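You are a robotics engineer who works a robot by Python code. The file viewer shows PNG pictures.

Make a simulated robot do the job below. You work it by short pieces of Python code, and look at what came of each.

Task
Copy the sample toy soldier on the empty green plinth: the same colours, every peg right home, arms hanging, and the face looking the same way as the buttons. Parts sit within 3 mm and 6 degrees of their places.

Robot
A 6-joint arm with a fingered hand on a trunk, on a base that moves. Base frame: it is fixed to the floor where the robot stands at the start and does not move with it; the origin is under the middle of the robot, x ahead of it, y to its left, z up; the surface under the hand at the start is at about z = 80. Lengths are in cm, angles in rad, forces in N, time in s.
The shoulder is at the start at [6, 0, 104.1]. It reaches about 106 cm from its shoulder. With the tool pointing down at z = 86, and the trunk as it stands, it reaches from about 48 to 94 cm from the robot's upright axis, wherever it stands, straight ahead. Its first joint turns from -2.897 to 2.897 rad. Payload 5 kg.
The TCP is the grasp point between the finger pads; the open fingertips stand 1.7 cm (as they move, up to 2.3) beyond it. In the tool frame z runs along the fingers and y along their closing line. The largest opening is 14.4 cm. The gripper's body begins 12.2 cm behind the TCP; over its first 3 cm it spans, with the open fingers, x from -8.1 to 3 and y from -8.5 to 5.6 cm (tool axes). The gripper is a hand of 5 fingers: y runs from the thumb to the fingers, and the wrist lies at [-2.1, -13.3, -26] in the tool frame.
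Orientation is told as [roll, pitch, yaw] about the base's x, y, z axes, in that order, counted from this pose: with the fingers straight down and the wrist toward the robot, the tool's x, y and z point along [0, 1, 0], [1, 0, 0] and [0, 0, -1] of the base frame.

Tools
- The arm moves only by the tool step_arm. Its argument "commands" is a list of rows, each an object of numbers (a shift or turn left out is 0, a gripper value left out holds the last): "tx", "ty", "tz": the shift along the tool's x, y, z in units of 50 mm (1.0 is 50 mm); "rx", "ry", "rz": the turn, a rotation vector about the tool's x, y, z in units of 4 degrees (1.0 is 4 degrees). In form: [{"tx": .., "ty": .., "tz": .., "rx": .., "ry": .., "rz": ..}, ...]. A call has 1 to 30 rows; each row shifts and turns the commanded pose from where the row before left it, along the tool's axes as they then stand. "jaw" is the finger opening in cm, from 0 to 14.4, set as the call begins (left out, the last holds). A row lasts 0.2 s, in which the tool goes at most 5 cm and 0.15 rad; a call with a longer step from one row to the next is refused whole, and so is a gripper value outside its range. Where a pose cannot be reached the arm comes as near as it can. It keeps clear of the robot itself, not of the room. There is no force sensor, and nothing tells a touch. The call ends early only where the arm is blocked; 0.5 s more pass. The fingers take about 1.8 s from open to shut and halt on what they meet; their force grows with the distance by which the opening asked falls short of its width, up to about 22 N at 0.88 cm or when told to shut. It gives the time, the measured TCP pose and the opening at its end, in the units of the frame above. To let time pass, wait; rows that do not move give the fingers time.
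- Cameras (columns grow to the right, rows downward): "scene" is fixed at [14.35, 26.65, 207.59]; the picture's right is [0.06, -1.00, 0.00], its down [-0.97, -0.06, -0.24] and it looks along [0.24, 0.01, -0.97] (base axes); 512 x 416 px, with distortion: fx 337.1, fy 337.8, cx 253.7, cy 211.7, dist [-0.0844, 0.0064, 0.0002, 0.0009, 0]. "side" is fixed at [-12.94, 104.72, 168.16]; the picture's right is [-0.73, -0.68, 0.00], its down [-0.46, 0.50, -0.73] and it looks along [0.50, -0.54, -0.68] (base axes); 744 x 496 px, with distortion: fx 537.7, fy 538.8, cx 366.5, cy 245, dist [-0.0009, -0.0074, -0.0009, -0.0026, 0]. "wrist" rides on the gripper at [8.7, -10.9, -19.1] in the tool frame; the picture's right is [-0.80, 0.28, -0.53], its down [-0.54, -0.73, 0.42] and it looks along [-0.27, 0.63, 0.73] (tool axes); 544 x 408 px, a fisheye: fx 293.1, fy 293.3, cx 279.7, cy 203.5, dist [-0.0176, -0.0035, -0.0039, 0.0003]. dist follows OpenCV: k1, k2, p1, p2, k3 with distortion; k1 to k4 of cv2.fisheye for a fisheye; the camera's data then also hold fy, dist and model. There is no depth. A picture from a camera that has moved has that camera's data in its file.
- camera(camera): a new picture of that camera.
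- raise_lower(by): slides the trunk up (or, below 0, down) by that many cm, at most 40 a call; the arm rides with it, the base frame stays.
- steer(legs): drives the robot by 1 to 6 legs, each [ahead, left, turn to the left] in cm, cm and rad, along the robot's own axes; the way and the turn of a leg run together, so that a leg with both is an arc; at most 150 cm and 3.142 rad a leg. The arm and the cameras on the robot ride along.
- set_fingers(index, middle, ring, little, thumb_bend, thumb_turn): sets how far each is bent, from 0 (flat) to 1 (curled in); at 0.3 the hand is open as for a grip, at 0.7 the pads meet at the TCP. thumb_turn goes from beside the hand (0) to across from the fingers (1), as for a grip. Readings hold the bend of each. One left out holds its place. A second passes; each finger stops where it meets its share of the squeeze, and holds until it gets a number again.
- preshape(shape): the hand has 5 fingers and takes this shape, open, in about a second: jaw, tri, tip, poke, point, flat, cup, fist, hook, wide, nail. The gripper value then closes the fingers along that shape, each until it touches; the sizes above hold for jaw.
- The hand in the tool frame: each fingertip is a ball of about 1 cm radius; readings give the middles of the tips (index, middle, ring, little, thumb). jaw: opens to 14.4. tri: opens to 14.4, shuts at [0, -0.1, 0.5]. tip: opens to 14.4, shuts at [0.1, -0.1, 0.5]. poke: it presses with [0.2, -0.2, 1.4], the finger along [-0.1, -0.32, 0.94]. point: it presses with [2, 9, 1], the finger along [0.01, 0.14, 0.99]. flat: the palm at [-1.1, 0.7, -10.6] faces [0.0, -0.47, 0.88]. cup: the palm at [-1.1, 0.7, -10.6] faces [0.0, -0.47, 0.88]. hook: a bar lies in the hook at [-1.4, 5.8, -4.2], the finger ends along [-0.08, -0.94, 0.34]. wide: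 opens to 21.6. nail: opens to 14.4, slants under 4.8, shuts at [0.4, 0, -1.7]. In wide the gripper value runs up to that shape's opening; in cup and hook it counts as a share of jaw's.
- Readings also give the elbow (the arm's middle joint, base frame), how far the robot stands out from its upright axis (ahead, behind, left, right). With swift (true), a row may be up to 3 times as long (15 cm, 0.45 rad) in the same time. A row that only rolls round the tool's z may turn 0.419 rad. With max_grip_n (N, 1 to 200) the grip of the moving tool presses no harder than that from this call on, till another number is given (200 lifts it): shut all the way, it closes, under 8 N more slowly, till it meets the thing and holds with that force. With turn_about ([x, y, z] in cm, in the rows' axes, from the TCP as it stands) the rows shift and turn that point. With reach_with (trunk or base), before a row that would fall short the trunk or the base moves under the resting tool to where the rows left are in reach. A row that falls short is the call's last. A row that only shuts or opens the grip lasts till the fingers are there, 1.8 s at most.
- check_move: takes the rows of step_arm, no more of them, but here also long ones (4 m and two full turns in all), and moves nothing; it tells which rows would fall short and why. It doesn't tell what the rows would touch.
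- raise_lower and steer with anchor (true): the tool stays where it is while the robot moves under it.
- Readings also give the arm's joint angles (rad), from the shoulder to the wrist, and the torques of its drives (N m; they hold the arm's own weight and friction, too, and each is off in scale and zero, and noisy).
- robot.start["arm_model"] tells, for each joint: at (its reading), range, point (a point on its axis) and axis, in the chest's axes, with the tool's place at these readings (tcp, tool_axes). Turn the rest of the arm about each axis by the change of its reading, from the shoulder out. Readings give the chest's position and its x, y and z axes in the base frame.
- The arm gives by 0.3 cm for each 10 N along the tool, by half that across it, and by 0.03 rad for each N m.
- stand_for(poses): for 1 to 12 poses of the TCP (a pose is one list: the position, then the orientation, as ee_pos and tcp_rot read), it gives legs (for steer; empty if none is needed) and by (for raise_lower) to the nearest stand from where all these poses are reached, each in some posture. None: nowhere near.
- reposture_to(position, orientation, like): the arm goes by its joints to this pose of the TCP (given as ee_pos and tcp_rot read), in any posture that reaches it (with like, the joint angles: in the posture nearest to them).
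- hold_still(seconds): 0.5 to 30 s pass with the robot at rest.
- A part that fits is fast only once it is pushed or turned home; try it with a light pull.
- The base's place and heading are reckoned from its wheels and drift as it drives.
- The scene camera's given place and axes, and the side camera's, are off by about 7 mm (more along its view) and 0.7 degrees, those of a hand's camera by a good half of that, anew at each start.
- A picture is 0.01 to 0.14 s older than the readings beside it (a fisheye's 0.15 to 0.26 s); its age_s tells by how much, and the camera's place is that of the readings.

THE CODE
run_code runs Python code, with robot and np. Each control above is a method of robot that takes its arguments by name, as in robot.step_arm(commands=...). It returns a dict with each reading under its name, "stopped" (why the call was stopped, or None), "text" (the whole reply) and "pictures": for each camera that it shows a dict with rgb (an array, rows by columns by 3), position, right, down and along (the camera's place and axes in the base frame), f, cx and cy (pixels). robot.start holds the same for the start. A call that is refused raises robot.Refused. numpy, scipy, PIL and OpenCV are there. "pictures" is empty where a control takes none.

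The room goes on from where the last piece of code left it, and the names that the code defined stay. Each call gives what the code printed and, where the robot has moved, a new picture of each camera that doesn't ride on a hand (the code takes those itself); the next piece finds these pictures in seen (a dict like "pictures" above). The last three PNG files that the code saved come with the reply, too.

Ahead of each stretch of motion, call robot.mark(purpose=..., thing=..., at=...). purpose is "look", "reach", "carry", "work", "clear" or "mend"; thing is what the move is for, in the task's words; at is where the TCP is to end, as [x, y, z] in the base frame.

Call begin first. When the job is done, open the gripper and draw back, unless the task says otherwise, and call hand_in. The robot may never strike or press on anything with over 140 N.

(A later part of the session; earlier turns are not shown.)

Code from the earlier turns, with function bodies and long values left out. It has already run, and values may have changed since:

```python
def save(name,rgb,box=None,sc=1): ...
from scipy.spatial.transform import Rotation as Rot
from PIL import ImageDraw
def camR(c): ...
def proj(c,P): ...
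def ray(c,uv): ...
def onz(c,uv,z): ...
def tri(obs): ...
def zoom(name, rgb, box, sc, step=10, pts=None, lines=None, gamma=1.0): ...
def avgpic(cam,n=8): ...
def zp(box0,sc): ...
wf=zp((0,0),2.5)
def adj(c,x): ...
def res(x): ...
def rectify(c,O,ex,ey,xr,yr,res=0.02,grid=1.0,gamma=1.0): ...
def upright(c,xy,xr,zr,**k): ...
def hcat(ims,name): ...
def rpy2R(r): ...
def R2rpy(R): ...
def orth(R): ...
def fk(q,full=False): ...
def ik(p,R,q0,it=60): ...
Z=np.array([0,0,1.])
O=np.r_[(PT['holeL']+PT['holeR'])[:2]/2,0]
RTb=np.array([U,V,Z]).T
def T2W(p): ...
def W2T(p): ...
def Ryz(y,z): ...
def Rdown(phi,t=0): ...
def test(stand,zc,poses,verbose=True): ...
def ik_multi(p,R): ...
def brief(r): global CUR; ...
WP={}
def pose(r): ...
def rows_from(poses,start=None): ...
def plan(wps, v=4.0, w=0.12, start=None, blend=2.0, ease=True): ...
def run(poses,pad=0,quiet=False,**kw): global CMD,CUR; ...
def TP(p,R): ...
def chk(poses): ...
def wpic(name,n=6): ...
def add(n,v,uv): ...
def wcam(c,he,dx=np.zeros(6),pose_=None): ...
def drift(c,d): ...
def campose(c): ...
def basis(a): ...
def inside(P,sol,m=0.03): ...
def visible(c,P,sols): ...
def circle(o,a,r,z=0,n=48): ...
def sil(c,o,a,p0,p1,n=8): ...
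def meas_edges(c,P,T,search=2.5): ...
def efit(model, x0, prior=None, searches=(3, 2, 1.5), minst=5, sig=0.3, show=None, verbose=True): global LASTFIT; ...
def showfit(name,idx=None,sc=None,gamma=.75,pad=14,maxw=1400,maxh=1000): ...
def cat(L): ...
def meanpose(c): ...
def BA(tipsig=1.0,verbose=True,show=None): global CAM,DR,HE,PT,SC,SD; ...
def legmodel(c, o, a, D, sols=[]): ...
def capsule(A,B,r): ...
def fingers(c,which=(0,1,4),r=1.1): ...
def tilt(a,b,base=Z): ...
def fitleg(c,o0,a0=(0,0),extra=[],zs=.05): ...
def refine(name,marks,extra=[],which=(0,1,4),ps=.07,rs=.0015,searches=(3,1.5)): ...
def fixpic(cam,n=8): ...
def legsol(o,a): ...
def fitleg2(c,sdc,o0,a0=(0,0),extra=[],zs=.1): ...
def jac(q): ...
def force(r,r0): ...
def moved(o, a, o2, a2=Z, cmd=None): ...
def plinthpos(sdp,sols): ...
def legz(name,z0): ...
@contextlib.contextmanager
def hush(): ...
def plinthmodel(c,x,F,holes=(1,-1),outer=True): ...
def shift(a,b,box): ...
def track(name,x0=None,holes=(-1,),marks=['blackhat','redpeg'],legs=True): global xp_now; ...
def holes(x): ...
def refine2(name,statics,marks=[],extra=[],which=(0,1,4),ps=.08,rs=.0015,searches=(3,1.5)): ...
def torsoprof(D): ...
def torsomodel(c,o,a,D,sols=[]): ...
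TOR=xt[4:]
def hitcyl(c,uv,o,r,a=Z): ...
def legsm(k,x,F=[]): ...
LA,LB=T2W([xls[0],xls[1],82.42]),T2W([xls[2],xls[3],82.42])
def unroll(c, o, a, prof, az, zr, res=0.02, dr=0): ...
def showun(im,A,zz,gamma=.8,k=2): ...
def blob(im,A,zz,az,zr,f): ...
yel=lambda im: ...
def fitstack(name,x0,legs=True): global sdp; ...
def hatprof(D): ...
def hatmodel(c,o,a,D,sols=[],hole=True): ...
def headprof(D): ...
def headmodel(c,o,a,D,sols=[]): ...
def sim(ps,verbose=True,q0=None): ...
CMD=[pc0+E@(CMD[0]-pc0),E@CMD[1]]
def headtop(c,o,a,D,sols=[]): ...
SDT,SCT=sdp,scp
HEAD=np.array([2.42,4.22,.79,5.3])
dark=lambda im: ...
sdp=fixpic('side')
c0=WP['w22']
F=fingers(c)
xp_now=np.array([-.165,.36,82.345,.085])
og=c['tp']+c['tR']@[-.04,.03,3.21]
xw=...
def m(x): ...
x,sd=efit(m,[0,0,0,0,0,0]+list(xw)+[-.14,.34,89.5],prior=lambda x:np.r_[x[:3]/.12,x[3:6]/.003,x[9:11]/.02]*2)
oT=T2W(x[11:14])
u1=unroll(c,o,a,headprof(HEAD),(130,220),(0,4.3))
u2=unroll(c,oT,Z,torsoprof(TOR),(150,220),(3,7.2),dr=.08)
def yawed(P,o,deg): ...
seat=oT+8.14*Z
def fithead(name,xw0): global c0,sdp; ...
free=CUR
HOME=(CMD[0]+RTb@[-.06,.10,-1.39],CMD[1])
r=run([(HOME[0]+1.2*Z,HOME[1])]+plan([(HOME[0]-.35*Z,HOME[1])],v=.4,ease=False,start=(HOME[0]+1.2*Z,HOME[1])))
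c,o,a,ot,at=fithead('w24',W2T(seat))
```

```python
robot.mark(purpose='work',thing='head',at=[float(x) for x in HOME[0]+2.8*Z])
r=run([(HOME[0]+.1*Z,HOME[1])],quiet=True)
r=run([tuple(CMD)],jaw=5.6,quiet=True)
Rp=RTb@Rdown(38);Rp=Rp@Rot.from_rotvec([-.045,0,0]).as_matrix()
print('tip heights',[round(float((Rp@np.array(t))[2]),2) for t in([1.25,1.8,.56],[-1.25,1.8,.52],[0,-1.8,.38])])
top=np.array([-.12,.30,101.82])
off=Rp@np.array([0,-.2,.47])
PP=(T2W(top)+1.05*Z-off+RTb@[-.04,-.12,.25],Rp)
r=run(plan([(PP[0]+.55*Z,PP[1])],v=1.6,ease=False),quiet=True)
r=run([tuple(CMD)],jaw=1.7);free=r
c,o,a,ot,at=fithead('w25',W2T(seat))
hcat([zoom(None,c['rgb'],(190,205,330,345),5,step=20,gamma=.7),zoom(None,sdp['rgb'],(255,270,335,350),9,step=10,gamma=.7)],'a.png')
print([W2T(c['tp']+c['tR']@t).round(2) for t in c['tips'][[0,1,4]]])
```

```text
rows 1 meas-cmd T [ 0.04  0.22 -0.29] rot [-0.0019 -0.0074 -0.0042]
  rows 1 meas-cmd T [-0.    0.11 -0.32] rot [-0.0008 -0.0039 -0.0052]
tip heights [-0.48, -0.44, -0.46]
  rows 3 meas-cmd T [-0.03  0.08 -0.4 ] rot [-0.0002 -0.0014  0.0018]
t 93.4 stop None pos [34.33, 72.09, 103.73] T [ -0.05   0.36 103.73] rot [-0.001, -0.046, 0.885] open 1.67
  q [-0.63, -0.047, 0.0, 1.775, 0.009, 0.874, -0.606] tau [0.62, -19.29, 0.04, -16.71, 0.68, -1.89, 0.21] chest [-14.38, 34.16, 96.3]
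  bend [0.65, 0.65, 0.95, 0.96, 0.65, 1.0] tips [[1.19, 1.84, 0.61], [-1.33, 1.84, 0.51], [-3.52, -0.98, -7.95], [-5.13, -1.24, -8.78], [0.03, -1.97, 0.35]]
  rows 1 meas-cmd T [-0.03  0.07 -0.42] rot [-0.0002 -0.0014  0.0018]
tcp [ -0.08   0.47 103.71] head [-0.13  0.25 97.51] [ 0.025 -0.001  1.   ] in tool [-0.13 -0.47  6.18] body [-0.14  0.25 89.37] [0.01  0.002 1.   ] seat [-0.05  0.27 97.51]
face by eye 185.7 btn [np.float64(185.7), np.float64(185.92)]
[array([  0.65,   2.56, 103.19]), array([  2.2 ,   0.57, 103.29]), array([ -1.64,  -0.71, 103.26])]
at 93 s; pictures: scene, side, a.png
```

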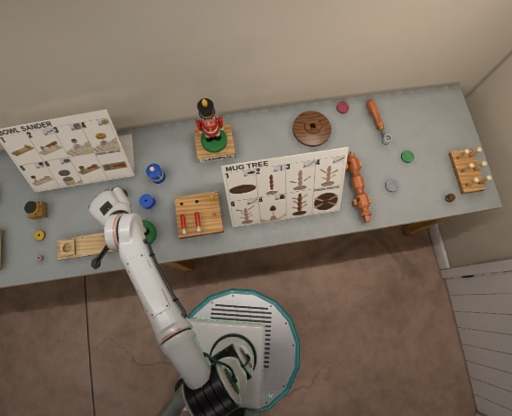

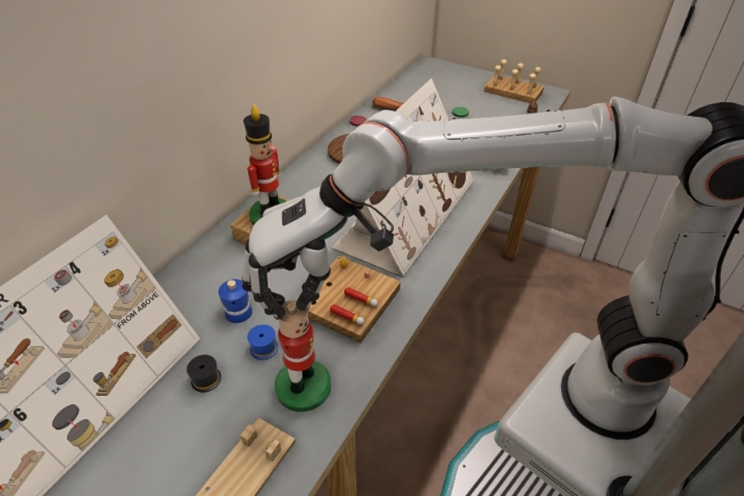

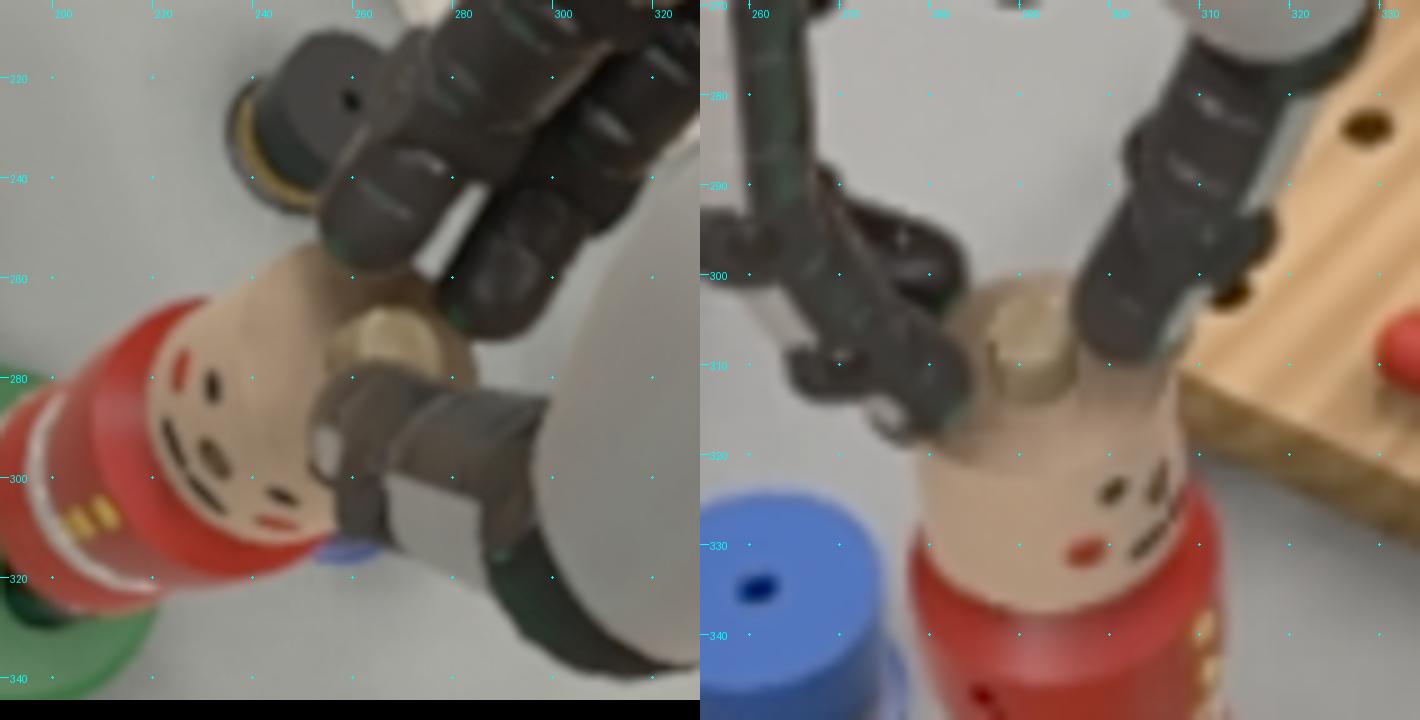

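```python
PC=(CMD[0]-.3*(RTb@Rdown(38))[:,1]-.55*Z,CMD[1])
def pressed(d): return (PC[0]-d*Z+RTb@np.array([-.05,-.16,0])*max(d,0),Rot.from_rotvec(RTb@np.array([-.002,.006,0])*max(d,0)).as_matrix()@PC[1])
r=run([pressed(-.25)]+[pressed(d) for d in(.1,.5,.9,1.3)]);F1=force(r,free)
c,o,a,ot,at=fithead('w26',W2T(seat))
if abs(W2T(ot+8.14*at)-[-.12,.3,97.6])[:2].max()<.45:
    r=run([pressed(d) for d in(1.8,2.3,2.8)],pad=1);force(r,free)
    c,o,a,ot,at=fithead('w27',W2T(seat))
hcat([zoom(None,c['rgb'],(160,205,330,365),4,step=20,gamma=.7),zoom(None,sdp['rgb'],(255,275,335,415),6,step=10,gamma=.7)],'a.png')
```

```text
t 94.7 stop None pos [34.24, 71.8, 103.07] T [ -0.2    0.1  103.07] rot [-0.001, -0.054, 0.885] open 1.77
  q [-0.623, -0.056, 0.0, 1.805, 0.035, 0.846, -0.616] tau [1.05, -7.5, 0.07, -5.35, -0.89, -0.07, -0.26] chest [-14.47, 34.07, 96.24]
  bend [0.65, 0.65, 0.95, 0.96, 0.65, 1.0] tips [[1.22, 1.8, 0.47], [-1.33, 1.84, 0.51], [-3.52, -0.98, -7.95], [-5.13, -1.24, -8.78], [0.03, -1.94, 0.39]]
  rows 5 meas-cmd T [0.12 0.2  0.77] rot [ 0.0074 -0.0155  0.0018]
  dtau [ 0.43 11.79 11.36 -1.57  1.82 -0.47] push T [ -0.1  -1.9 -20.7]
tcp [ -0.22   0.18 103.25] head [-0.04  0.18 97.47] [0.019 0.006 1.   ] in tool [-0.12 -0.17  5.78] body [-0.11  0.23 89.34] [ 0.012 -0.     1.   ] seat [-0.02  0.22 97.48]
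face by eye 185.6 btn [np.float64(185.54), np.float64(185.95)]
t 95.6 stop None pos [34.28, 71.77, 103.06] T [ -0.17   0.06 103.06] rot [0.005, -0.073, 0.88] open 1.76
  q [-0.618, -0.061, 0.0, 1.819, 0.061, 0.822, -0.627] tau [2.5, 5.48, 0.02, 6.72, -2.65, 2.26, -0.87] chest [-14.64, 34.03, 96.45]
  bend [0.65, 0.66, 0.95, 0.96, 0.65, 1.0] tips [[1.31, 1.81, 0.62], [-1.17, 1.83, 0.48], [-3.52, -0.98, -7.95], [-5.13, -1.24, -8.78], [-0.09, -1.96, 0.34]]
  rows 4 meas-cmd T [0.23 0.41 2.26] rot [ 0.0267 -0.0358 -0.003 ]
  dtau [ 1.88 24.77 23.43 -3.33  4.15 -1.08] push T [ -1.8  -5.  -42.3]
tcp [ -0.17   0.08 103.19] head [-0.02  0.14 97.41] [0.025 0.007 1.   ] in tool [-0.1  -0.22  5.77] body [-0.08  0.2  89.27] [ 0.012 -0.001  1.   ] seat [ 0.01  0.19 97.41]
face by eye 186.0 btn [np.float64(185.78), np.float64(186.24)]
at 96 s; pictures: scene, side, a.png
```

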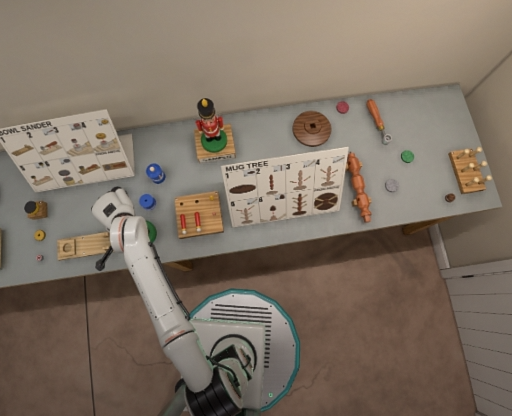

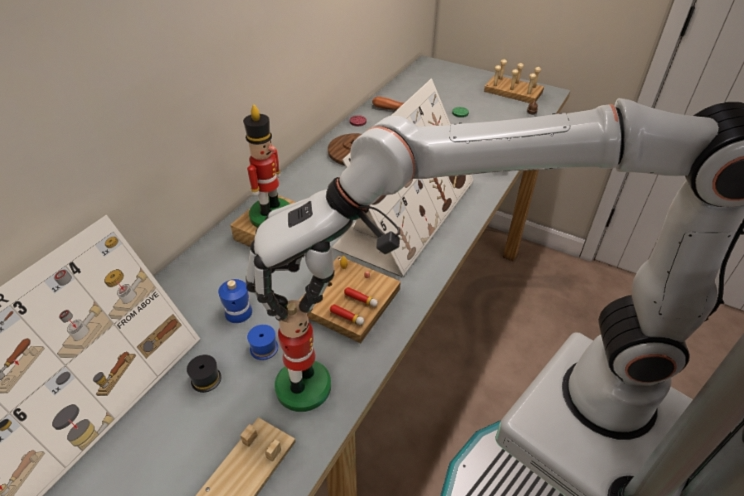

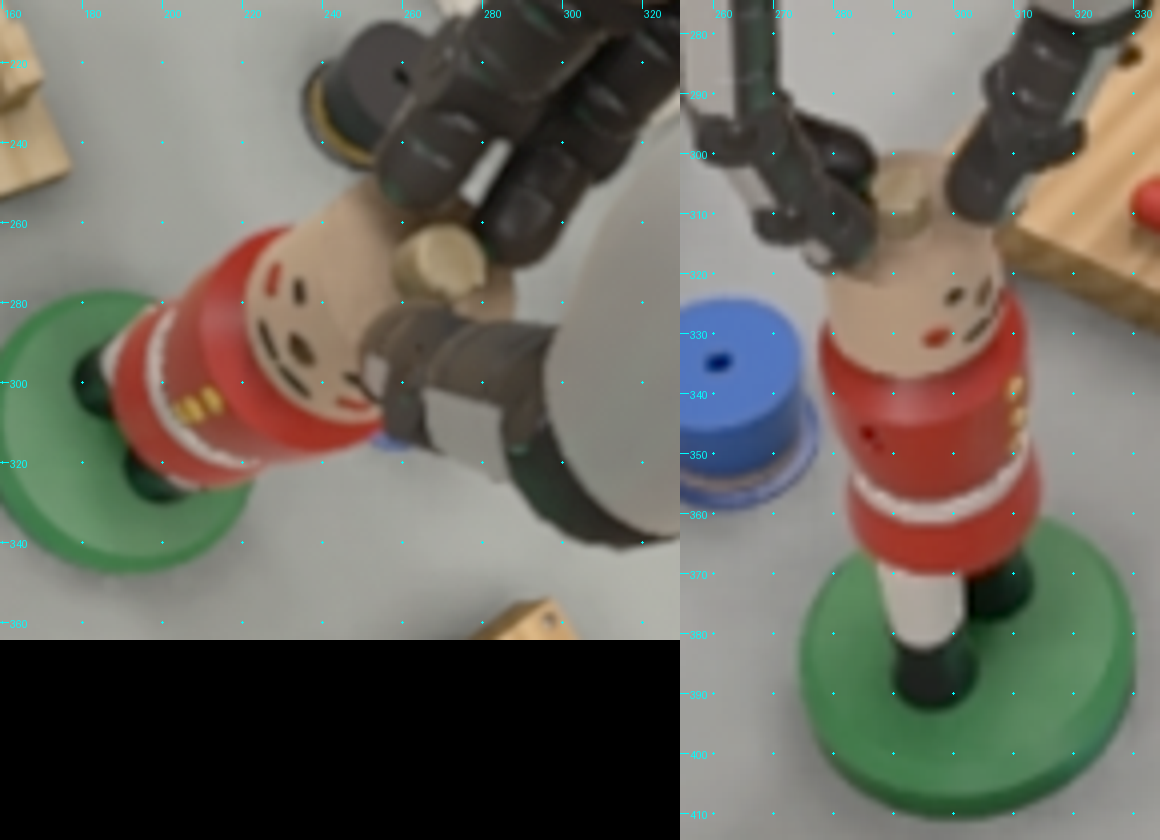

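```python
r=run([pressed(d) for d in(1.9,1.0,.2,-.5)],quiet=True)
r=run([tuple(CMD)],jaw=5.6,quiet=True)
HG=(HOME[0]+RTb@[.0,0.02,.1],HOME[1])
r=run(plan([HG],v=1.6,ease=False),quiet=True)
r=run([tuple(CMD)],jaw=0,max_grip_n=8);free=r
c,o,a,ot,at=fithead('w28',W2T(seat));sdA=sdp
r=run([(HG[0]+.25*Z,HG[1]),(HG[0]+.5*Z,HG[1])]);force(r,free)
c,o,a,ot,at=fithead('w29',W2T(seat)+[0,0,.4])
hcat([zoom(None,p['rgb'],(265,290,335,420),7,step=10,gamma=.7) for p in(sdA,sdp)],'a.png')
print('boot',shift(sdA['rgb'],sdp['rgb'],(286,376,306,396)),'belt',shift(sdA['rgb'],sdp['rgb'],(285,350,308,366)),'plinth',shift(sdA['rgb'],sdp['rgb'],(275,396,330,416)),'head',shift(sdA['rgb'],sdp['rgb'],(284,300,304,332)))
```

```text
rows 4 meas-cmd T [-0.03  0.07 -0.37] rot [-0.0047 -0.0037 -0.0034]
  rows 1 meas-cmd T [-0.04  0.09 -0.4 ] rot [-0.0032 -0.0025 -0.0033]
  rows 3 meas-cmd T [-0.04  0.2  -0.58] rot [-0.0017  0.0004 -0.0011]
t 104.5 stop None pos [34.25, 71.88, 100.39] T [ -0.17   0.18 100.39] rot [-0.003, -0.003, 0.882] open 4.16
  q [-0.632, -0.017, 0.0, 1.813, 0.007, 0.841, -0.595] tau [0.56, -20.12, 0.02, -17.11, 0.55, -1.84, 0.23] chest [-14.34, 34.11, 96.34]
  bend [0.58, 0.58, 0.98, 1.0, 0.59, 1.0] tips [[1.14, 3.1, 0.49], [-1.32, 3.31, 0.57], [-3.5, -0.95, -8.5], [-5.09, -1.11, -9.4], [-0.03, -3.01, 0.43]]
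  rows 1 meas-cmd T [-0.1   0.07 -0.48] rot [-0.0017  0.0004 -0.0011]
tcp [ -0.11   0.21 100.39] head [ 0.05  0.35 97.67] [ 0.028 -0.026  0.999] in tool [0.02 0.2  2.72] body [-0.1   0.23 89.39] [0.018 0.004 1.   ] seat [ 0.05  0.26 97.53]
face by eye 186.1 btn [np.float64(185.46), np.float64(185.29)]
t 105.4 stop None pos [34.44, 71.88, 100.9] T [  0.01   0.14 100.9 ] rot [-0.003, -0.003, 0.882] open 4.16
  q [-0.632, -0.017, 0.0, 1.798, -0.002, 0.859, -0.595] tau [0.56, -19.88, 0.08, -16.77, 0.69, -1.91, 0.18] chest [-14.34, 34.11, 96.34]
  bend [0.58, 0.58, 1.0, 1.0, 0.59, 1.0] tips [[1.14, 3.1, 0.49], [-1.32, 3.31, 0.57], [-3.67, -0.7, -9.16], [-5.16, -0.82, -10.03], [-0.03, -3.01, 0.43]]
  rows 2 meas-cmd T [ 0.09  0.03 -0.47] rot [-0.0017  0.0004 -0.0011]
  dtau [ 0.    0.24  0.34  0.14 -0.07 -0.05] push T [ 0.5  0.7 -0.7]
tcp [  0.02   0.29 100.99] head [ 0.2   0.42 98.29] [-0.003 -0.04   0.999] in tool [0.   0.23 2.7 ] body [-0.08  0.28 89.46] [0.019 0.005 1.   ] seat [ 0.08  0.32 97.6 ]
face by eye 186.2 btn [np.float64(185.35), np.float64(185.43)]
boot (array([-0.12, -0.02], dtype=float32), 0.998) belt (array([-0.3 , -0.14], dtype=float32), 0.975) plinth (array([ 0.  , -0.01], dtype=float32), 0.999) head (array([-0.69, -2.63], dtype=float32), 0.961)
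at 105 s; pictures: scene, side, a.png
```

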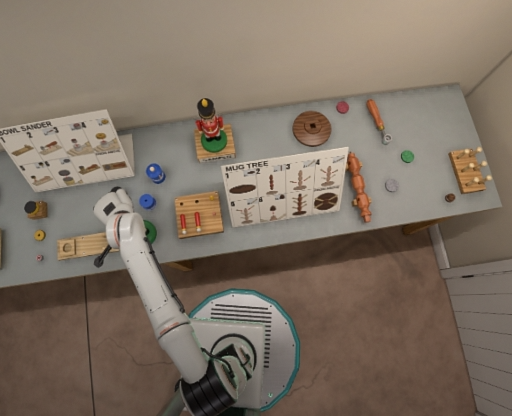

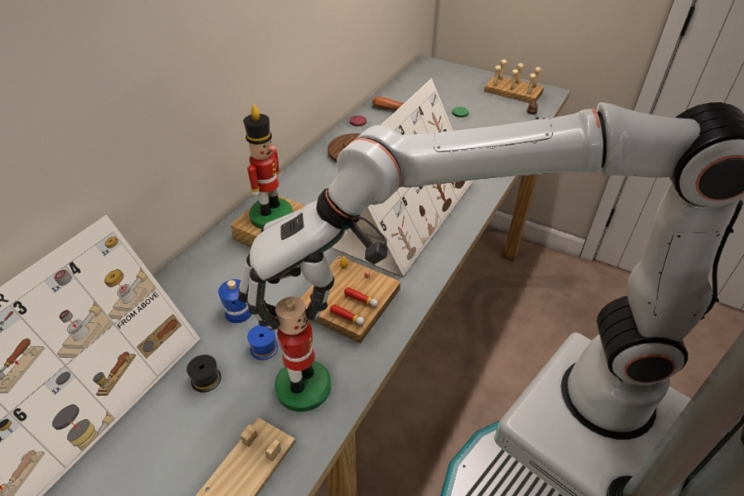

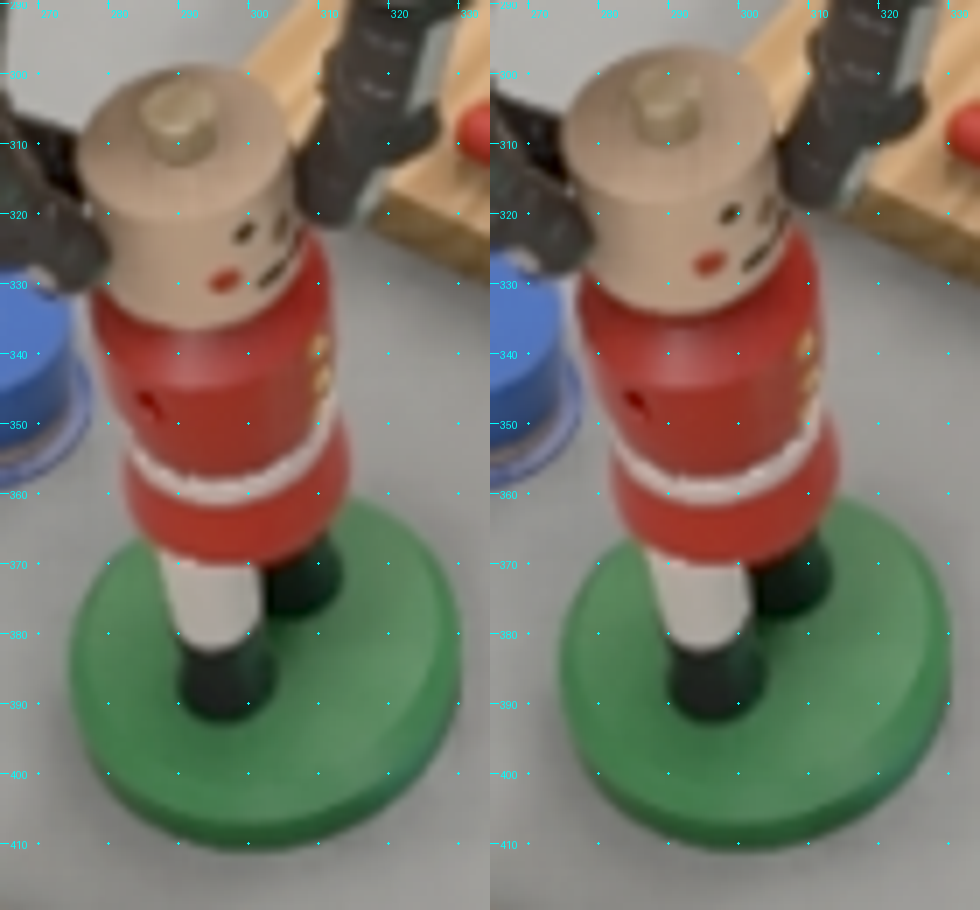

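```python
r=run([(HG[0]+.1*Z+RTb@[-.06,0,0],HG[1]),(HG[0]-.2*Z+RTb@[-.06,0,0],HG[1])],quiet=True);force(r,free)
robot.mark(purpose='clear',thing='head',at=[float(x) for x in HG[0]+6*Z])
r=run([tuple(CMD)],jaw=7.2,max_grip_n=200)
def handcaps(tips):
    t=np.array(tips);C=[]
    for i,kx in enumerate((1.2,-1.2,-3.6,-6)):
        K=np.array([kx,4.2,-8.6]) if i<3 else np.array([kx,3.2,-9.3])
        if t[i][2]>-4: M=t[i]+[0,1.6,-1.9];M2=(M+K)/2+[0,1.2,0];C+=[(t[i],M,1.0),(M,M2,1.15),(M2,K,1.25)]
        else: M=np.array([kx,2.6,-4.6]);C+=[(t[i],M,1.1),(M,K,1.25)]
    M=t[4]+[0,-1.3,-2.6];B=np.array([0.3,-3.8,-7.5])
    C+=[(t[4],M,1.1),(M,B,1.45),(B,np.array([0,-4.2,-12.]),2.5)]
    for x in(.8,-2.1,-5.2): C.append((np.array([x,3.2,-10]),np.array([x*.6-.85,-4.5,-16]),2.6))
    C+=[(np.array([-2.1,-5.5,-16.5]),np.array([-2.1,-9,-20.4]),3.9),(np.array([-2.1,-12.3,-24.7]),np.array([-2.1,-13.3,-26]),6.0)]
    C+=[(np.array([8.9,-11.4,-19.8]),np.array([9.0,-11.7,-20.1]),2.0),(np.array([8.9,-11.4,-19.8]),np.array([1.5,-8.5,-19.5]),1.0)]
    return C
def robotcaps(p,R,q,tips,ch):
    C=[(p+R@a,p+R@b,r) for a,b,r in handcaps(tips)]
    _,_,pts,axs=fk(q,True);pts=pts+ch
    C+=[(pts[5]-axs[4]*2,pts[4],5.6),(pts[4],pts[3],6.2),(pts[3]-axs[3]*3,pts[3]+axs[3]*3,7),(pts[3],pts[1],6.5),(pts[5]-axs[5]*2,pts[5]+axs[5]*2,5.8)]
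    return C
def drawcaps(c,C,box,k):
    im=zoom(None,c['rgb'],box,k,step=1000,gamma=.8);d=ImageDraw.Draw(im)
    for a,b,r in C:
        for f in np.linspace(0,1,max(2,int(np.linalg.norm(b-a)/r/1.5)+1)):
            P=a+(b-a)*f;v=P-c['position'];e1,e2,_=basis(v);t=np.linspace(0,2*np.pi,30)
            uv=proj(c,P+r*(np.cos(t)[:,None]*e1+np.sin(t)[:,None]*e2));d.line([((u-box[0]+.5)*k,(w-box[1]+.5)*k) for u,w in uv],fill='lime')
    return im
sdp=fixpic('side');scp=fixpic('scene')
C=robotcaps(*pose(CUR),np.array(CUR['joint angles']),CUR['fingertips'],np.array(CUR['chest position']))
drawcaps(sdp,C,(220,80,560,360),4).save('a.png');drawcaps(scp,C,(70,170,240,400),5).save('b.png')
```

```text
rows 2 meas-cmd T [-0.12  0.13 -0.36] rot [-0.0017  0.0004 -0.0011]
  dtau [ 0.13 -0.48  0.52  0.1  -0.04 -0.03] push T [ 0.1  0.3 -0.1]
t 107.8 stop None pos [34.16, 71.9, 100.35] T [ -0.26   0.22 100.35] rot [-0.003, -0.003, 0.882] open 7.15
  q [-0.634, -0.017, 0.0, 1.813, 0.007, 0.84, -0.593] tau [0.56, -20.21, 0.12, -16.69, 0.61, -1.79, 0.22] chest [-14.34, 34.11, 96.34]
  bend [0.5, 0.5, 0.95, 0.96, 0.51, 1.0] tips [[1.3, 4.54, 0.44], [-1.29, 4.67, 0.57], [-3.58, -0.98, -7.87], [-5.14, -1.16, -8.84], [-0.14, -4.79, 0.36]]
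  rows 1 meas-cmd T [-0.12  0.11 -0.32] rot [-0.0017  0.0004 -0.0011]
at 108 s; pictures: scene, side, a.png, b.png
```

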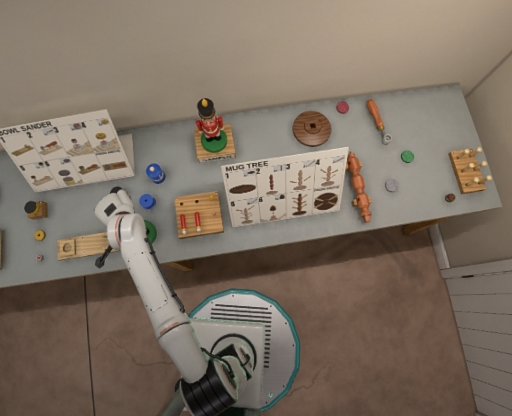

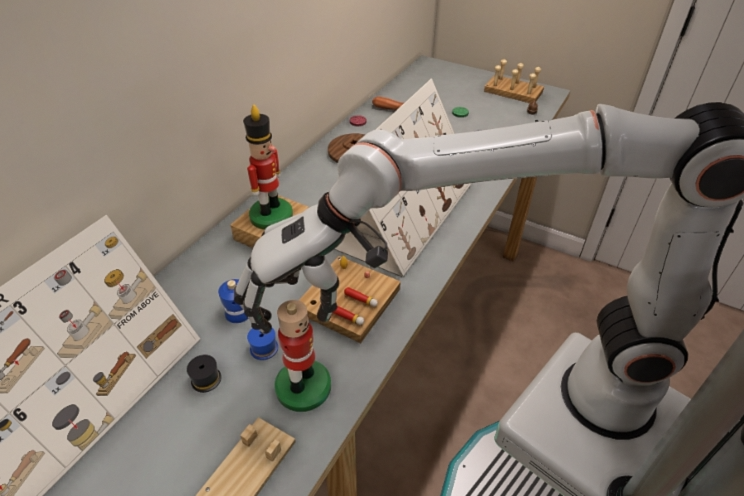

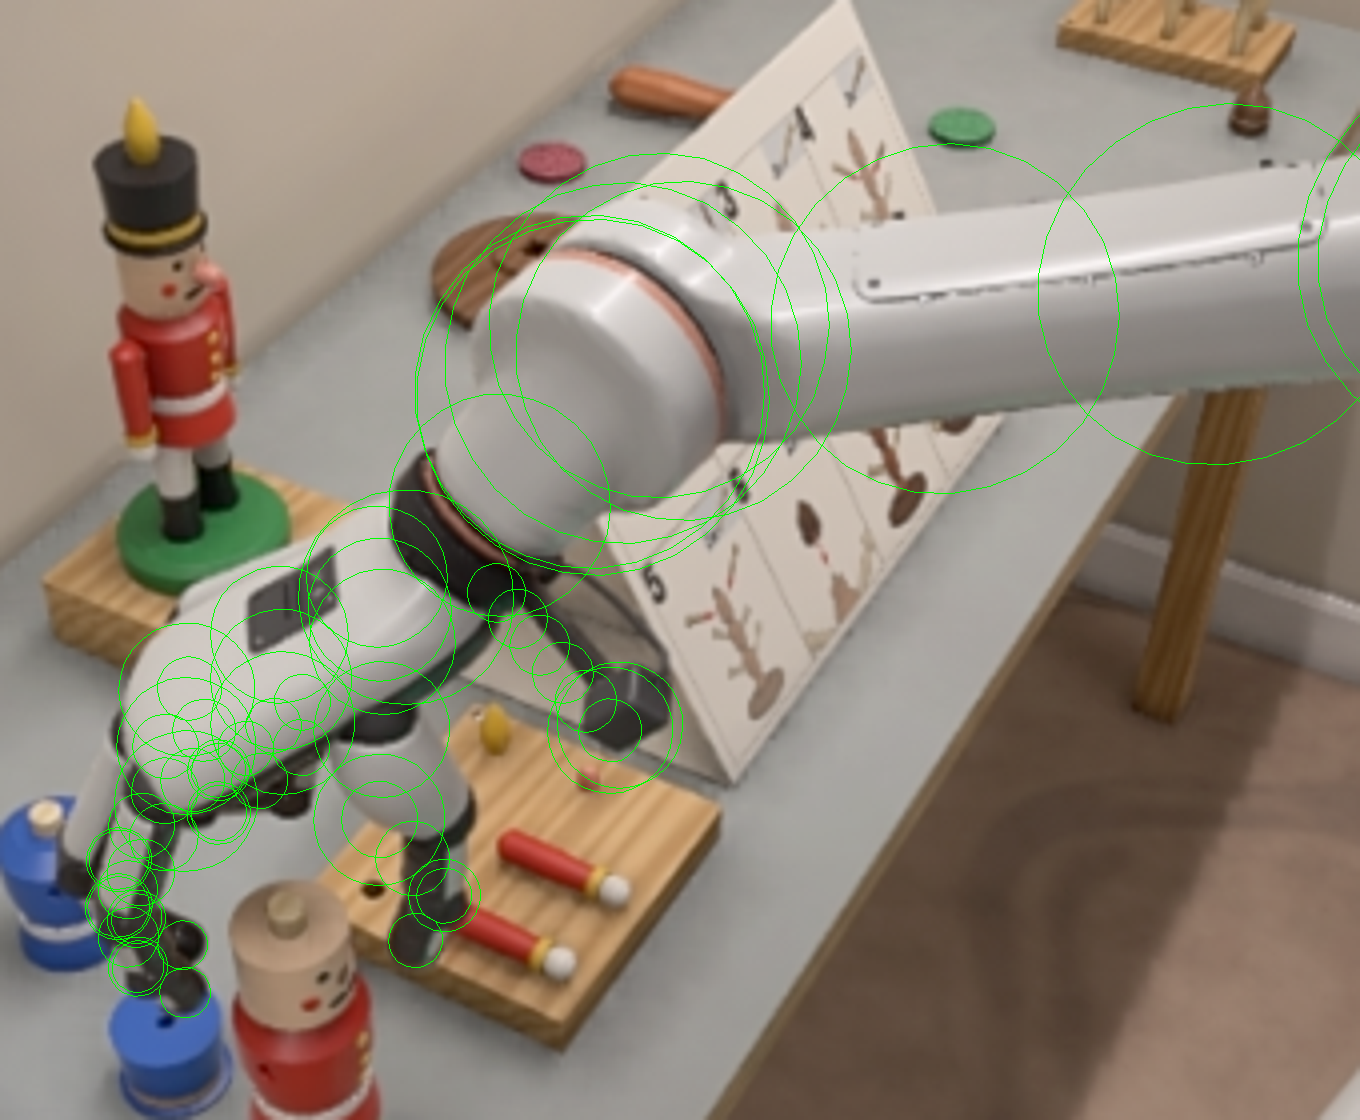

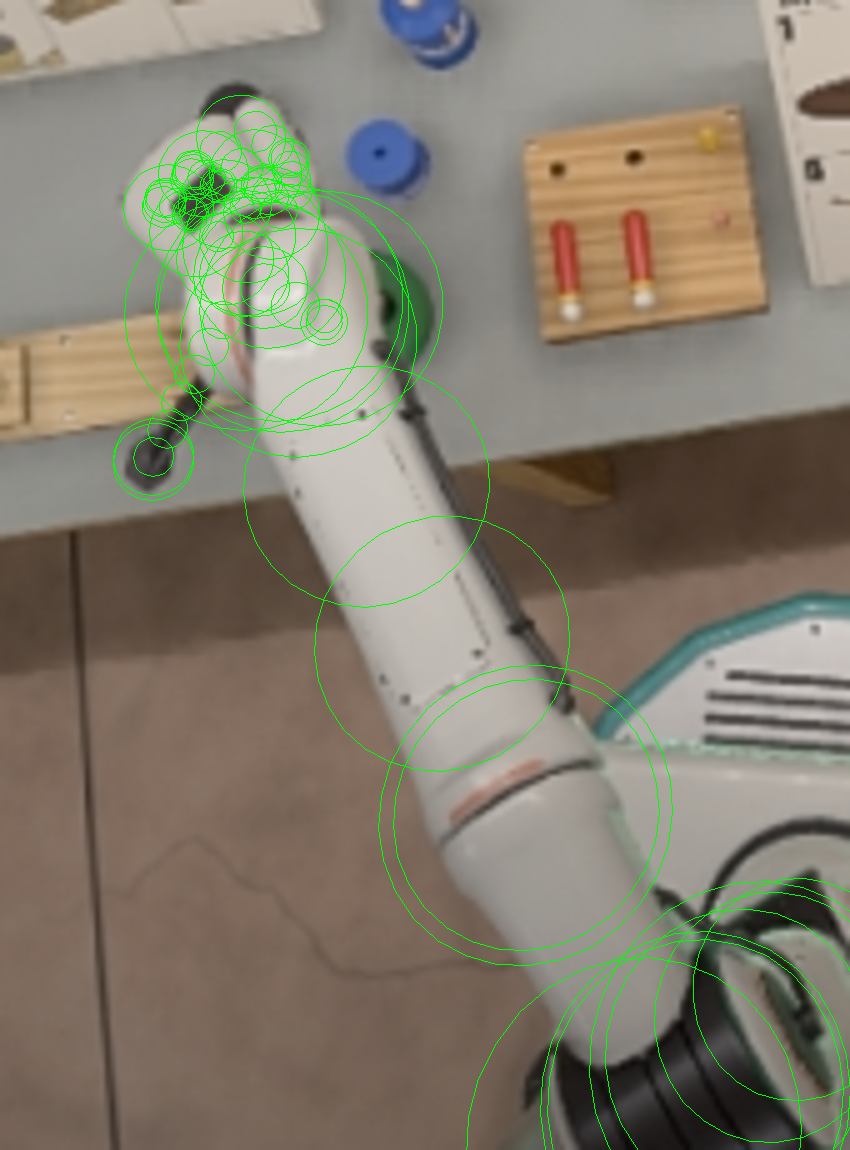

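```python
def handcaps(tips):
    t=np.array(tips);C=[]
    for i,kx in enumerate((1.2,-1.2,-3.6,-6)):
        K=np.array([kx,4.6,-8.8]) if i<3 else np.array([kx,3.6,-9.3])
        if t[i][2]>-4: M=t[i]+[0,1.6,-1.9];M2=(M+K)/2+[0,1.3,0];C+=[(t[i],M,1.0),(M,M2,1.2),(M2,K,1.35)]
        else: M=np.array([kx,3.4,-4.6]);C+=[(t[i],M,1.1),(M,K,1.3)]
    M=t[4]+[0,-1.3,-2.6];B=np.array([0.2,t[4][1]*.5-3.6,-6.6])
    C+=[(t[4],M,1.1),(M,B,1.45),(B+[0,.4,-1],np.array([0,-4.2,-12.]),2.4)]
    for x in(.8,-2.1,-5.4): C.append((np.array([x,3.4,-10.2]),np.array([x*.6-.85,-4.5,-16]),2.7))
    C+=[(np.array([-2.1,-5.5,-16.5]),np.array([-2.1,-9,-20.4]),3.8),(np.array([-2.1,-12.3,-24.7]),np.array([-2.1,-13.3,-26]),5.0)]
    C+=[(np.array([8.6,-11.2,-19.5]),np.array([8.7,-11.4,-19.9]),1.9),(np.array([8.6,-11.2,-19.8]),np.array([1.5,-8.5,-20]),1.0)]
    return C
def robotcaps(p,R,q,tips,ch):
    C=[(p+R@a,p+R@b,r) for a,b,r in handcaps(tips)]
    _,_,pts,axs=fk(q,True);pts=pts+ch
    C+=[(pts[5]-axs[4]*2,pts[4],5.0),(pts[4],pts[3],6.2),(pts[3]-axs[3]*3,pts[3]+axs[3]*3,7),(pts[3],pts[1],6.5),(pts[5]-axs[5]*2,pts[5]+axs[5]*2,5.2)]
    return C
def sbox(P,lo,hi):
    c=(np.array(lo)+hi)/2;h=(np.array(hi)-lo)/2;d=np.abs(P-c)-h;return np.linalg.norm(np.maximum(d,0),axis=1)+np.minimum(d.max(1),0)
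def scyl(P,u,v,r,z0,z1):
    d=np.stack([np.hypot(P[:,0]-u,P[:,1]-v)-r,np.abs(P[:,2]-(z0+z1)/2)-(z1-z0)/2],1);return np.linalg.norm(np.maximum(d,0),axis=1)+np.minimum(d.max(1),0)
def scard(P,u0,v0,v1):
    e=np.array([14.9,26.6]);L=np.linalg.norm(e);e/=L;d=P[:,[0,2]]-[u0,80.3];Q=np.stack([d@e,P[:,1],d@[-e[1],e[0]]],1)
    return np.minimum(sbox(Q,[0,v0,-.4],[L,v1,.1]),sbox(P,[u0+2,v0,80],[u0+19,v1,80.7]))
# jig corners from two hand pictures
def tr2(a,b): P,res=tri([(CAM['w16'],np.array(wf(*a))),(CAM['w12'],np.array(wf(*b)))]);return W2T(P).round(1),np.abs(res).max().round(1)
print('jig corner',tr2((482,576),(367,540)),tr2((350,613),(272,688)),'post',tr2((447,495),(281,482)),tr2((354,519),(204,586)),'block',tr2((384,319),(81,333)))
OBST={'table':lambda P:sbox(P,[-12.7,-145,76],[46,120,80.3]),'wall':lambda P:45-P[:,0],
'card2':lambda P:scard(P,-3,-77.5,-34.0),'card1':lambda P:scard(P,23.9,2,46),
'sample':lambda P:np.minimum(scyl(P,31.8,-32,5,80,115),sbox(P,[24.8,-39.6,80],[38.2,-24.4,85.4])),
'plinth':lambda P:scyl(P,-.16,.35,5.2,80,82.4),'soldier':lambda P:scyl(P,-.14,.33,2.9,82,103),
'rack':lambda P:sbox(P,[-5.2,-30.8,80],[11.8,-13.3,82.8]),'plume':lambda P:scyl(P,8.7,-28,.9,82,86.5),'nose':lambda P:scyl(P,2.7,-28.1,.6,82,84.4),
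'arm1':lambda P:sbox(P,[-3.6,-17.1,82],[3.8,-15.1,84.8]),'arm2':lambda P:sbox(P,[-3.6,-23.1,82],[3.8,-20.7,84.8]),
'jig':lambda P:np.minimum.reduce([sbox(P,[-10.5,9,80],[-2,34.5,81.6]),sbox(P,[-10,12,80],[-2.5,15.5,84.3]),sbox(P,[-10,27,80],[-2.5,34,83])]),
'bluehat':lambda P:scyl(P,11.7,-2.9,2.8,80,84.4),'bluebody':lambda P:scyl(P,22.2,-7.5,2.9,80,89.3),'hat':lambda P:scyl(P,16.64,8.38,2.8,80,84.4),
'sander':lambda P:sbox(P,[10,37,80],[19,47,89]),'ring':lambda P:scyl(P,5,43,2.2,80,82),'bearing':lambda P:scyl(P,-4,43,1.3,80,82.2)}
def clear(ps,tips=None,skip=(),q0=None,lim=4):
    Q=sim(ps,q0=q0);ch=np.array(CUR['chest position']);tips=CUR['fingertips'] if tips is None else tips;best={}
    for k,((p,R),q) in enumerate(zip(ps,Q[1:])):
        C=robotcaps(p-.25*Z,R,q,tips,ch);P=[];rr=[];ii=[]
        for j,(a,b,r) in enumerate(C):
            n=max(2,int(np.linalg.norm(b-a)/.7));P.append(a+(b-a)*np.linspace(0,1,n)[:,None]);rr+=[r]*n;ii+=[j]*n
        P=(np.vstack(P)-O)@RTb;rr=np.array(rr)
        for n,f in OBST.items():
            if n in skip: continue
            d=f(P)-rr;j=d.argmin()
            if n not in best or d[j]<best[n][0]: best[n]=(round(float(d[j]),1),k,ii[j]-len(C))
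    nm={-1:'J6',-2:'upper',-3:'elbow',-4:'fore2',-5:'forearm',-6:'bracket',-7:'camera',-8:'wrist',-9:'flange',-10:'palm',-11:'palm',-12:'palm',-13:'thumb3',-14:'thumb2',-15:'thumb1'}
    print('  clear:',{n:(d,'row%d'%k,nm.get(j,'finger')) for n,(d,k,j) in best.items() if d<lim});return Q
def tritips(op): 
    y=op/2+.95;return [[1.25,y-.07,.55],[-1.27,y-.07,.55],[-3.55,-.95,-7.9],[-5.15,-1.15,-8.85],[0,-y-.07,.38]]
GA=np.array([16.64,8.38+.05,83.7])
p0=W2T(CMD[0])
ps=plan([TP([p0[0],p0[1],107.2],Rdown(38)),TP([14,7.3,106],Rdown(85)),TP([GA[0],GA[1],99],Rdown(90)),TP([GA[0],GA[1],89.5],Rdown(90))],v=4.2,w=.14,blend=2)
clear(ps,tritips(7.4));clear(ps+[TP(GA,Rdown(90))],tritips(7.4));print(len(ps))
```

```text
jig corner (array([ 2. ,  9.9, 82.3]), np.float64(0.3)) (array([-5.4, 10. , 81.8]), np.float64(0.9)) post (array([ 0.3, 13.4, 85.8]), np.float64(0.1)) (array([-4.2, 13.8, 84.3]), np.float64(1.0)) block (array([-1.4, 22.2, 88.9]), np.float64(0.3))
end q [-0.53  1.44 -0.24 -0.09  2.08 -1.81] max step [0.02 0.24 0.38 0.08 0.26 0.2 ] min|q6| 0.84 err 0.0351 LIM
  clear: {'soldier': (0.7, 'row0', 'finger'), 'hat': (3.7, 'row12', 'finger')}
end q [-0.53  1.59 -0.37 -0.08  2.06 -1.8 ] max step [0.02 0.24 0.38 0.08 0.26 0.2 ] min|q6| 0.84 err 0.0351 LIM
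  clear: {'table': (1.6, 'row13', 'finger'), 'card1': (3.5, 'row13', 'finger'), 'soldier': (0.7, 'row0', 'finger'), 'bluehat': (3.2, 'row13', 'thumb2'), 'hat': (0.8, 'row13', 'thumb1')}
13
at 108 s; pictures: none, as the robot has not moved
```

```python
OBST['jig']=lambda P:np.minimum.reduce([sbox(P,[-6,9.7,80],[2.6,34.5,81.9]),sbox(P,[-5.5,12.3,80],[2,15.5,84.5]),sbox(P,[-5.5,27,80],[2,34.2,83.5])])
for phi in(70,78,85):
    ps=plan([TP([p0[0],p0[1],106.8],Rdown(38)),TP([10,6,105.5],Rdown(50)),TP([GA[0]-.6,GA[1],95],Rdown(phi-8)),TP([GA[0],GA[1],89.5],Rdown(phi))],v=4.2,w=.14,blend=2)
    Q=clear(ps[3:]+[TP(GA,Rdown(phi))],tritips(7.4),lim=6);print(phi,len(ps),'min elbow',Q[:,3].min())
hcat([zoom(None,WP['w14']['rgb'],(20,140,170,400),4),zoom(None,WP['w16']['rgb'],(95,85,205,255),6)],'a.png')
```

```text
end q [-0.56  0.78  1.1   0.34  1.07 -1.48] max step [0.02 0.24 0.42 0.09 0.26 0.22] min|q6| 0.84 err 0.0000 
  clear: {'table': (1.6, 'row7', 'finger'), 'card1': (2.8, 'row7', 'finger'), 'soldier': (-0.0, 'row7', 'camera'), 'bluehat': (2.3, 'row7', 'thumb2'), 'hat': (0.8, 'row7', 'thumb1')}
70 10 min elbow 1.0146870489926254
end q [-0.54  0.85  0.99  0.31  1.22 -1.63] max step [0.02 0.24 0.42 0.08 0.26 0.22] min|q6| 0.84 err 0.0000 
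  clear: {'table': (1.6, 'row7', 'finger'), 'card1': (3.0, 'row7', 'finger'), 'soldier': (1.2, 'row7', 'camera'), 'bluehat': (2.5, 'row7', 'thumb2'), 'hat': (0.8, 'row7', 'thumb1')}
78 10 min elbow 0.8981703401037057
end q [-0.54  0.91  0.88  0.27  1.36 -1.76] max step [0.02 0.27 0.45 0.08 0.27 0.23] min|q6| 0.84 err 0.0000 
  clear: {'table': (1.6, 'row7', 'finger'), 'card1': (3.2, 'row7', 'finger'), 'soldier': (1.4, 'row0', 'thumb1'), 'bluehat': (2.9, 'row7', 'thumb2'), 'hat': (0.8, 'row7', 'thumb1')}
85 10 min elbow 0.7699636639672923
at 108 s; pictures: a.png
```

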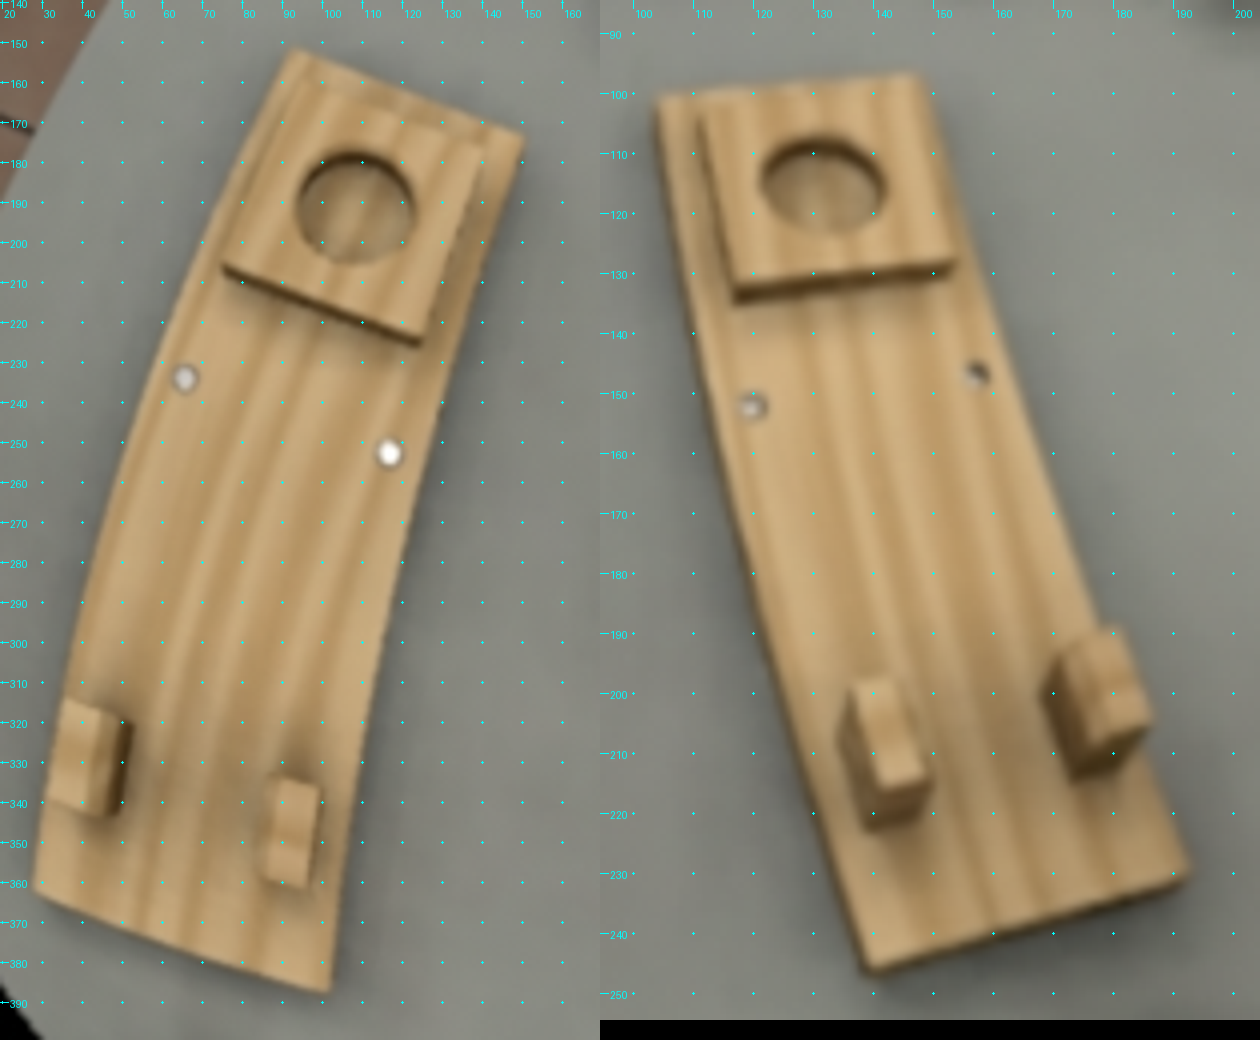

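```python
CAM['w14']=wcam(WP['w14'],HE,np.r_[RTb@[-.09,.3,0],0,0,0])
def tr3(a,b): P,res=tri([(CAM['w14'],np.array(a)),(CAM['w16'],np.array(b))]);return W2T(P).round(1),np.abs(res).max().round(1)
print('screws',tr3((65.7,234),(119.8,152)),tr3((116.7,252.6),(157.2,146.7)),'post tops',tr3((37.5,328.5),(142,206.5)),tr3((92,347),(179.5,198)),'recess',tr3((108.5,191.3),(131.7,115.3)))
PHA=90
robot.mark(purpose='reach',thing='black hat',at=[float(x) for x in T2W(GA)])
ps=plan([TP([p0[0],p0[1],107.3],Rdown(38)),TP([11,6.5,106.5],Rdown(50)),TP([GA[0]-.3,GA[1],96],Rdown(76)),TP([GA[0],GA[1],89.5],Rdown(PHA))],v=4.0,w=.13,blend=1.5)
Q=clear(ps[2:]+[TP(GA,Rdown(PHA))],tritips(7.4),lim=6);print(len(ps),Q[:,3].min());chk(ps)
r=run(ps,jaw=7.4)
c=wpic('w30');save('a.png',c['rgb'],None,2.5)
```

```text
screws (array([-4.5, 24. , 81.4]), np.float64(0.3)) (array([ 1.5, 24. , 81.5]), np.float64(0.1)) post tops (array([-4.1, 13.9, 84.2]), np.float64(0.5)) (array([ 1.2, 14. , 84. ]), np.float64(0.3)) recess (array([-1.5, 30. , 82.2]), np.float64(0.3))
end q [-0.53  0.97  0.78  0.23  1.47 -1.85] max step [0.02 0.13 0.25 0.08 0.22 0.17] min|q6| 0.84 err 0.0000 
  clear: {'table': (1.6, 'row10', 'finger'), 'card1': (3.5, 'row10', 'finger'), 'soldier': (2.2, 'row1', 'thumb1'), 'bluehat': (3.2, 'row10', 'thumb2'), 'hat': (0.8, 'row10', 'thumb1')}
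12 0.6533681217814724
every row is in reach
fingertips at the last pose, as now bent (base frame): [[46.6, 87.9, 88.6], [49.1, 88.4, 88.5], [52.4, 83.4, 97.1], [54.1, 83.6, 98.0], [50.0, 79.1, 88.7]]
t 111.2 stop None pos [49.05, 83.77, 89.2] T [16.86  8.55 89.2 ] rot [-0.005, -0.001, 1.789] open 7.35
  q [-0.538, 0.948, 0.0, 0.679, 0.161, 1.588, -1.822] tau [0.35, -37.57, -0.02, -14.94, 2.21, 0.47, 0.25] chest [-14.29, 34.21, 96.35]
  bend [0.5, 0.49, 0.95, 0.96, 0.5, 1.0] tips [[1.3, 4.54, 0.44], [-1.29, 4.69, 0.64], [-3.58, -0.98, -7.87], [-5.14, -1.16, -8.84], [0.09, -4.77, 0.37]]
  rows 12 meas-cmd T [ 0.22  0.12 -0.3 ] rot [ 0.001  -0.005  -0.0017]
at 111 s; pictures: scene, side, a.png
```

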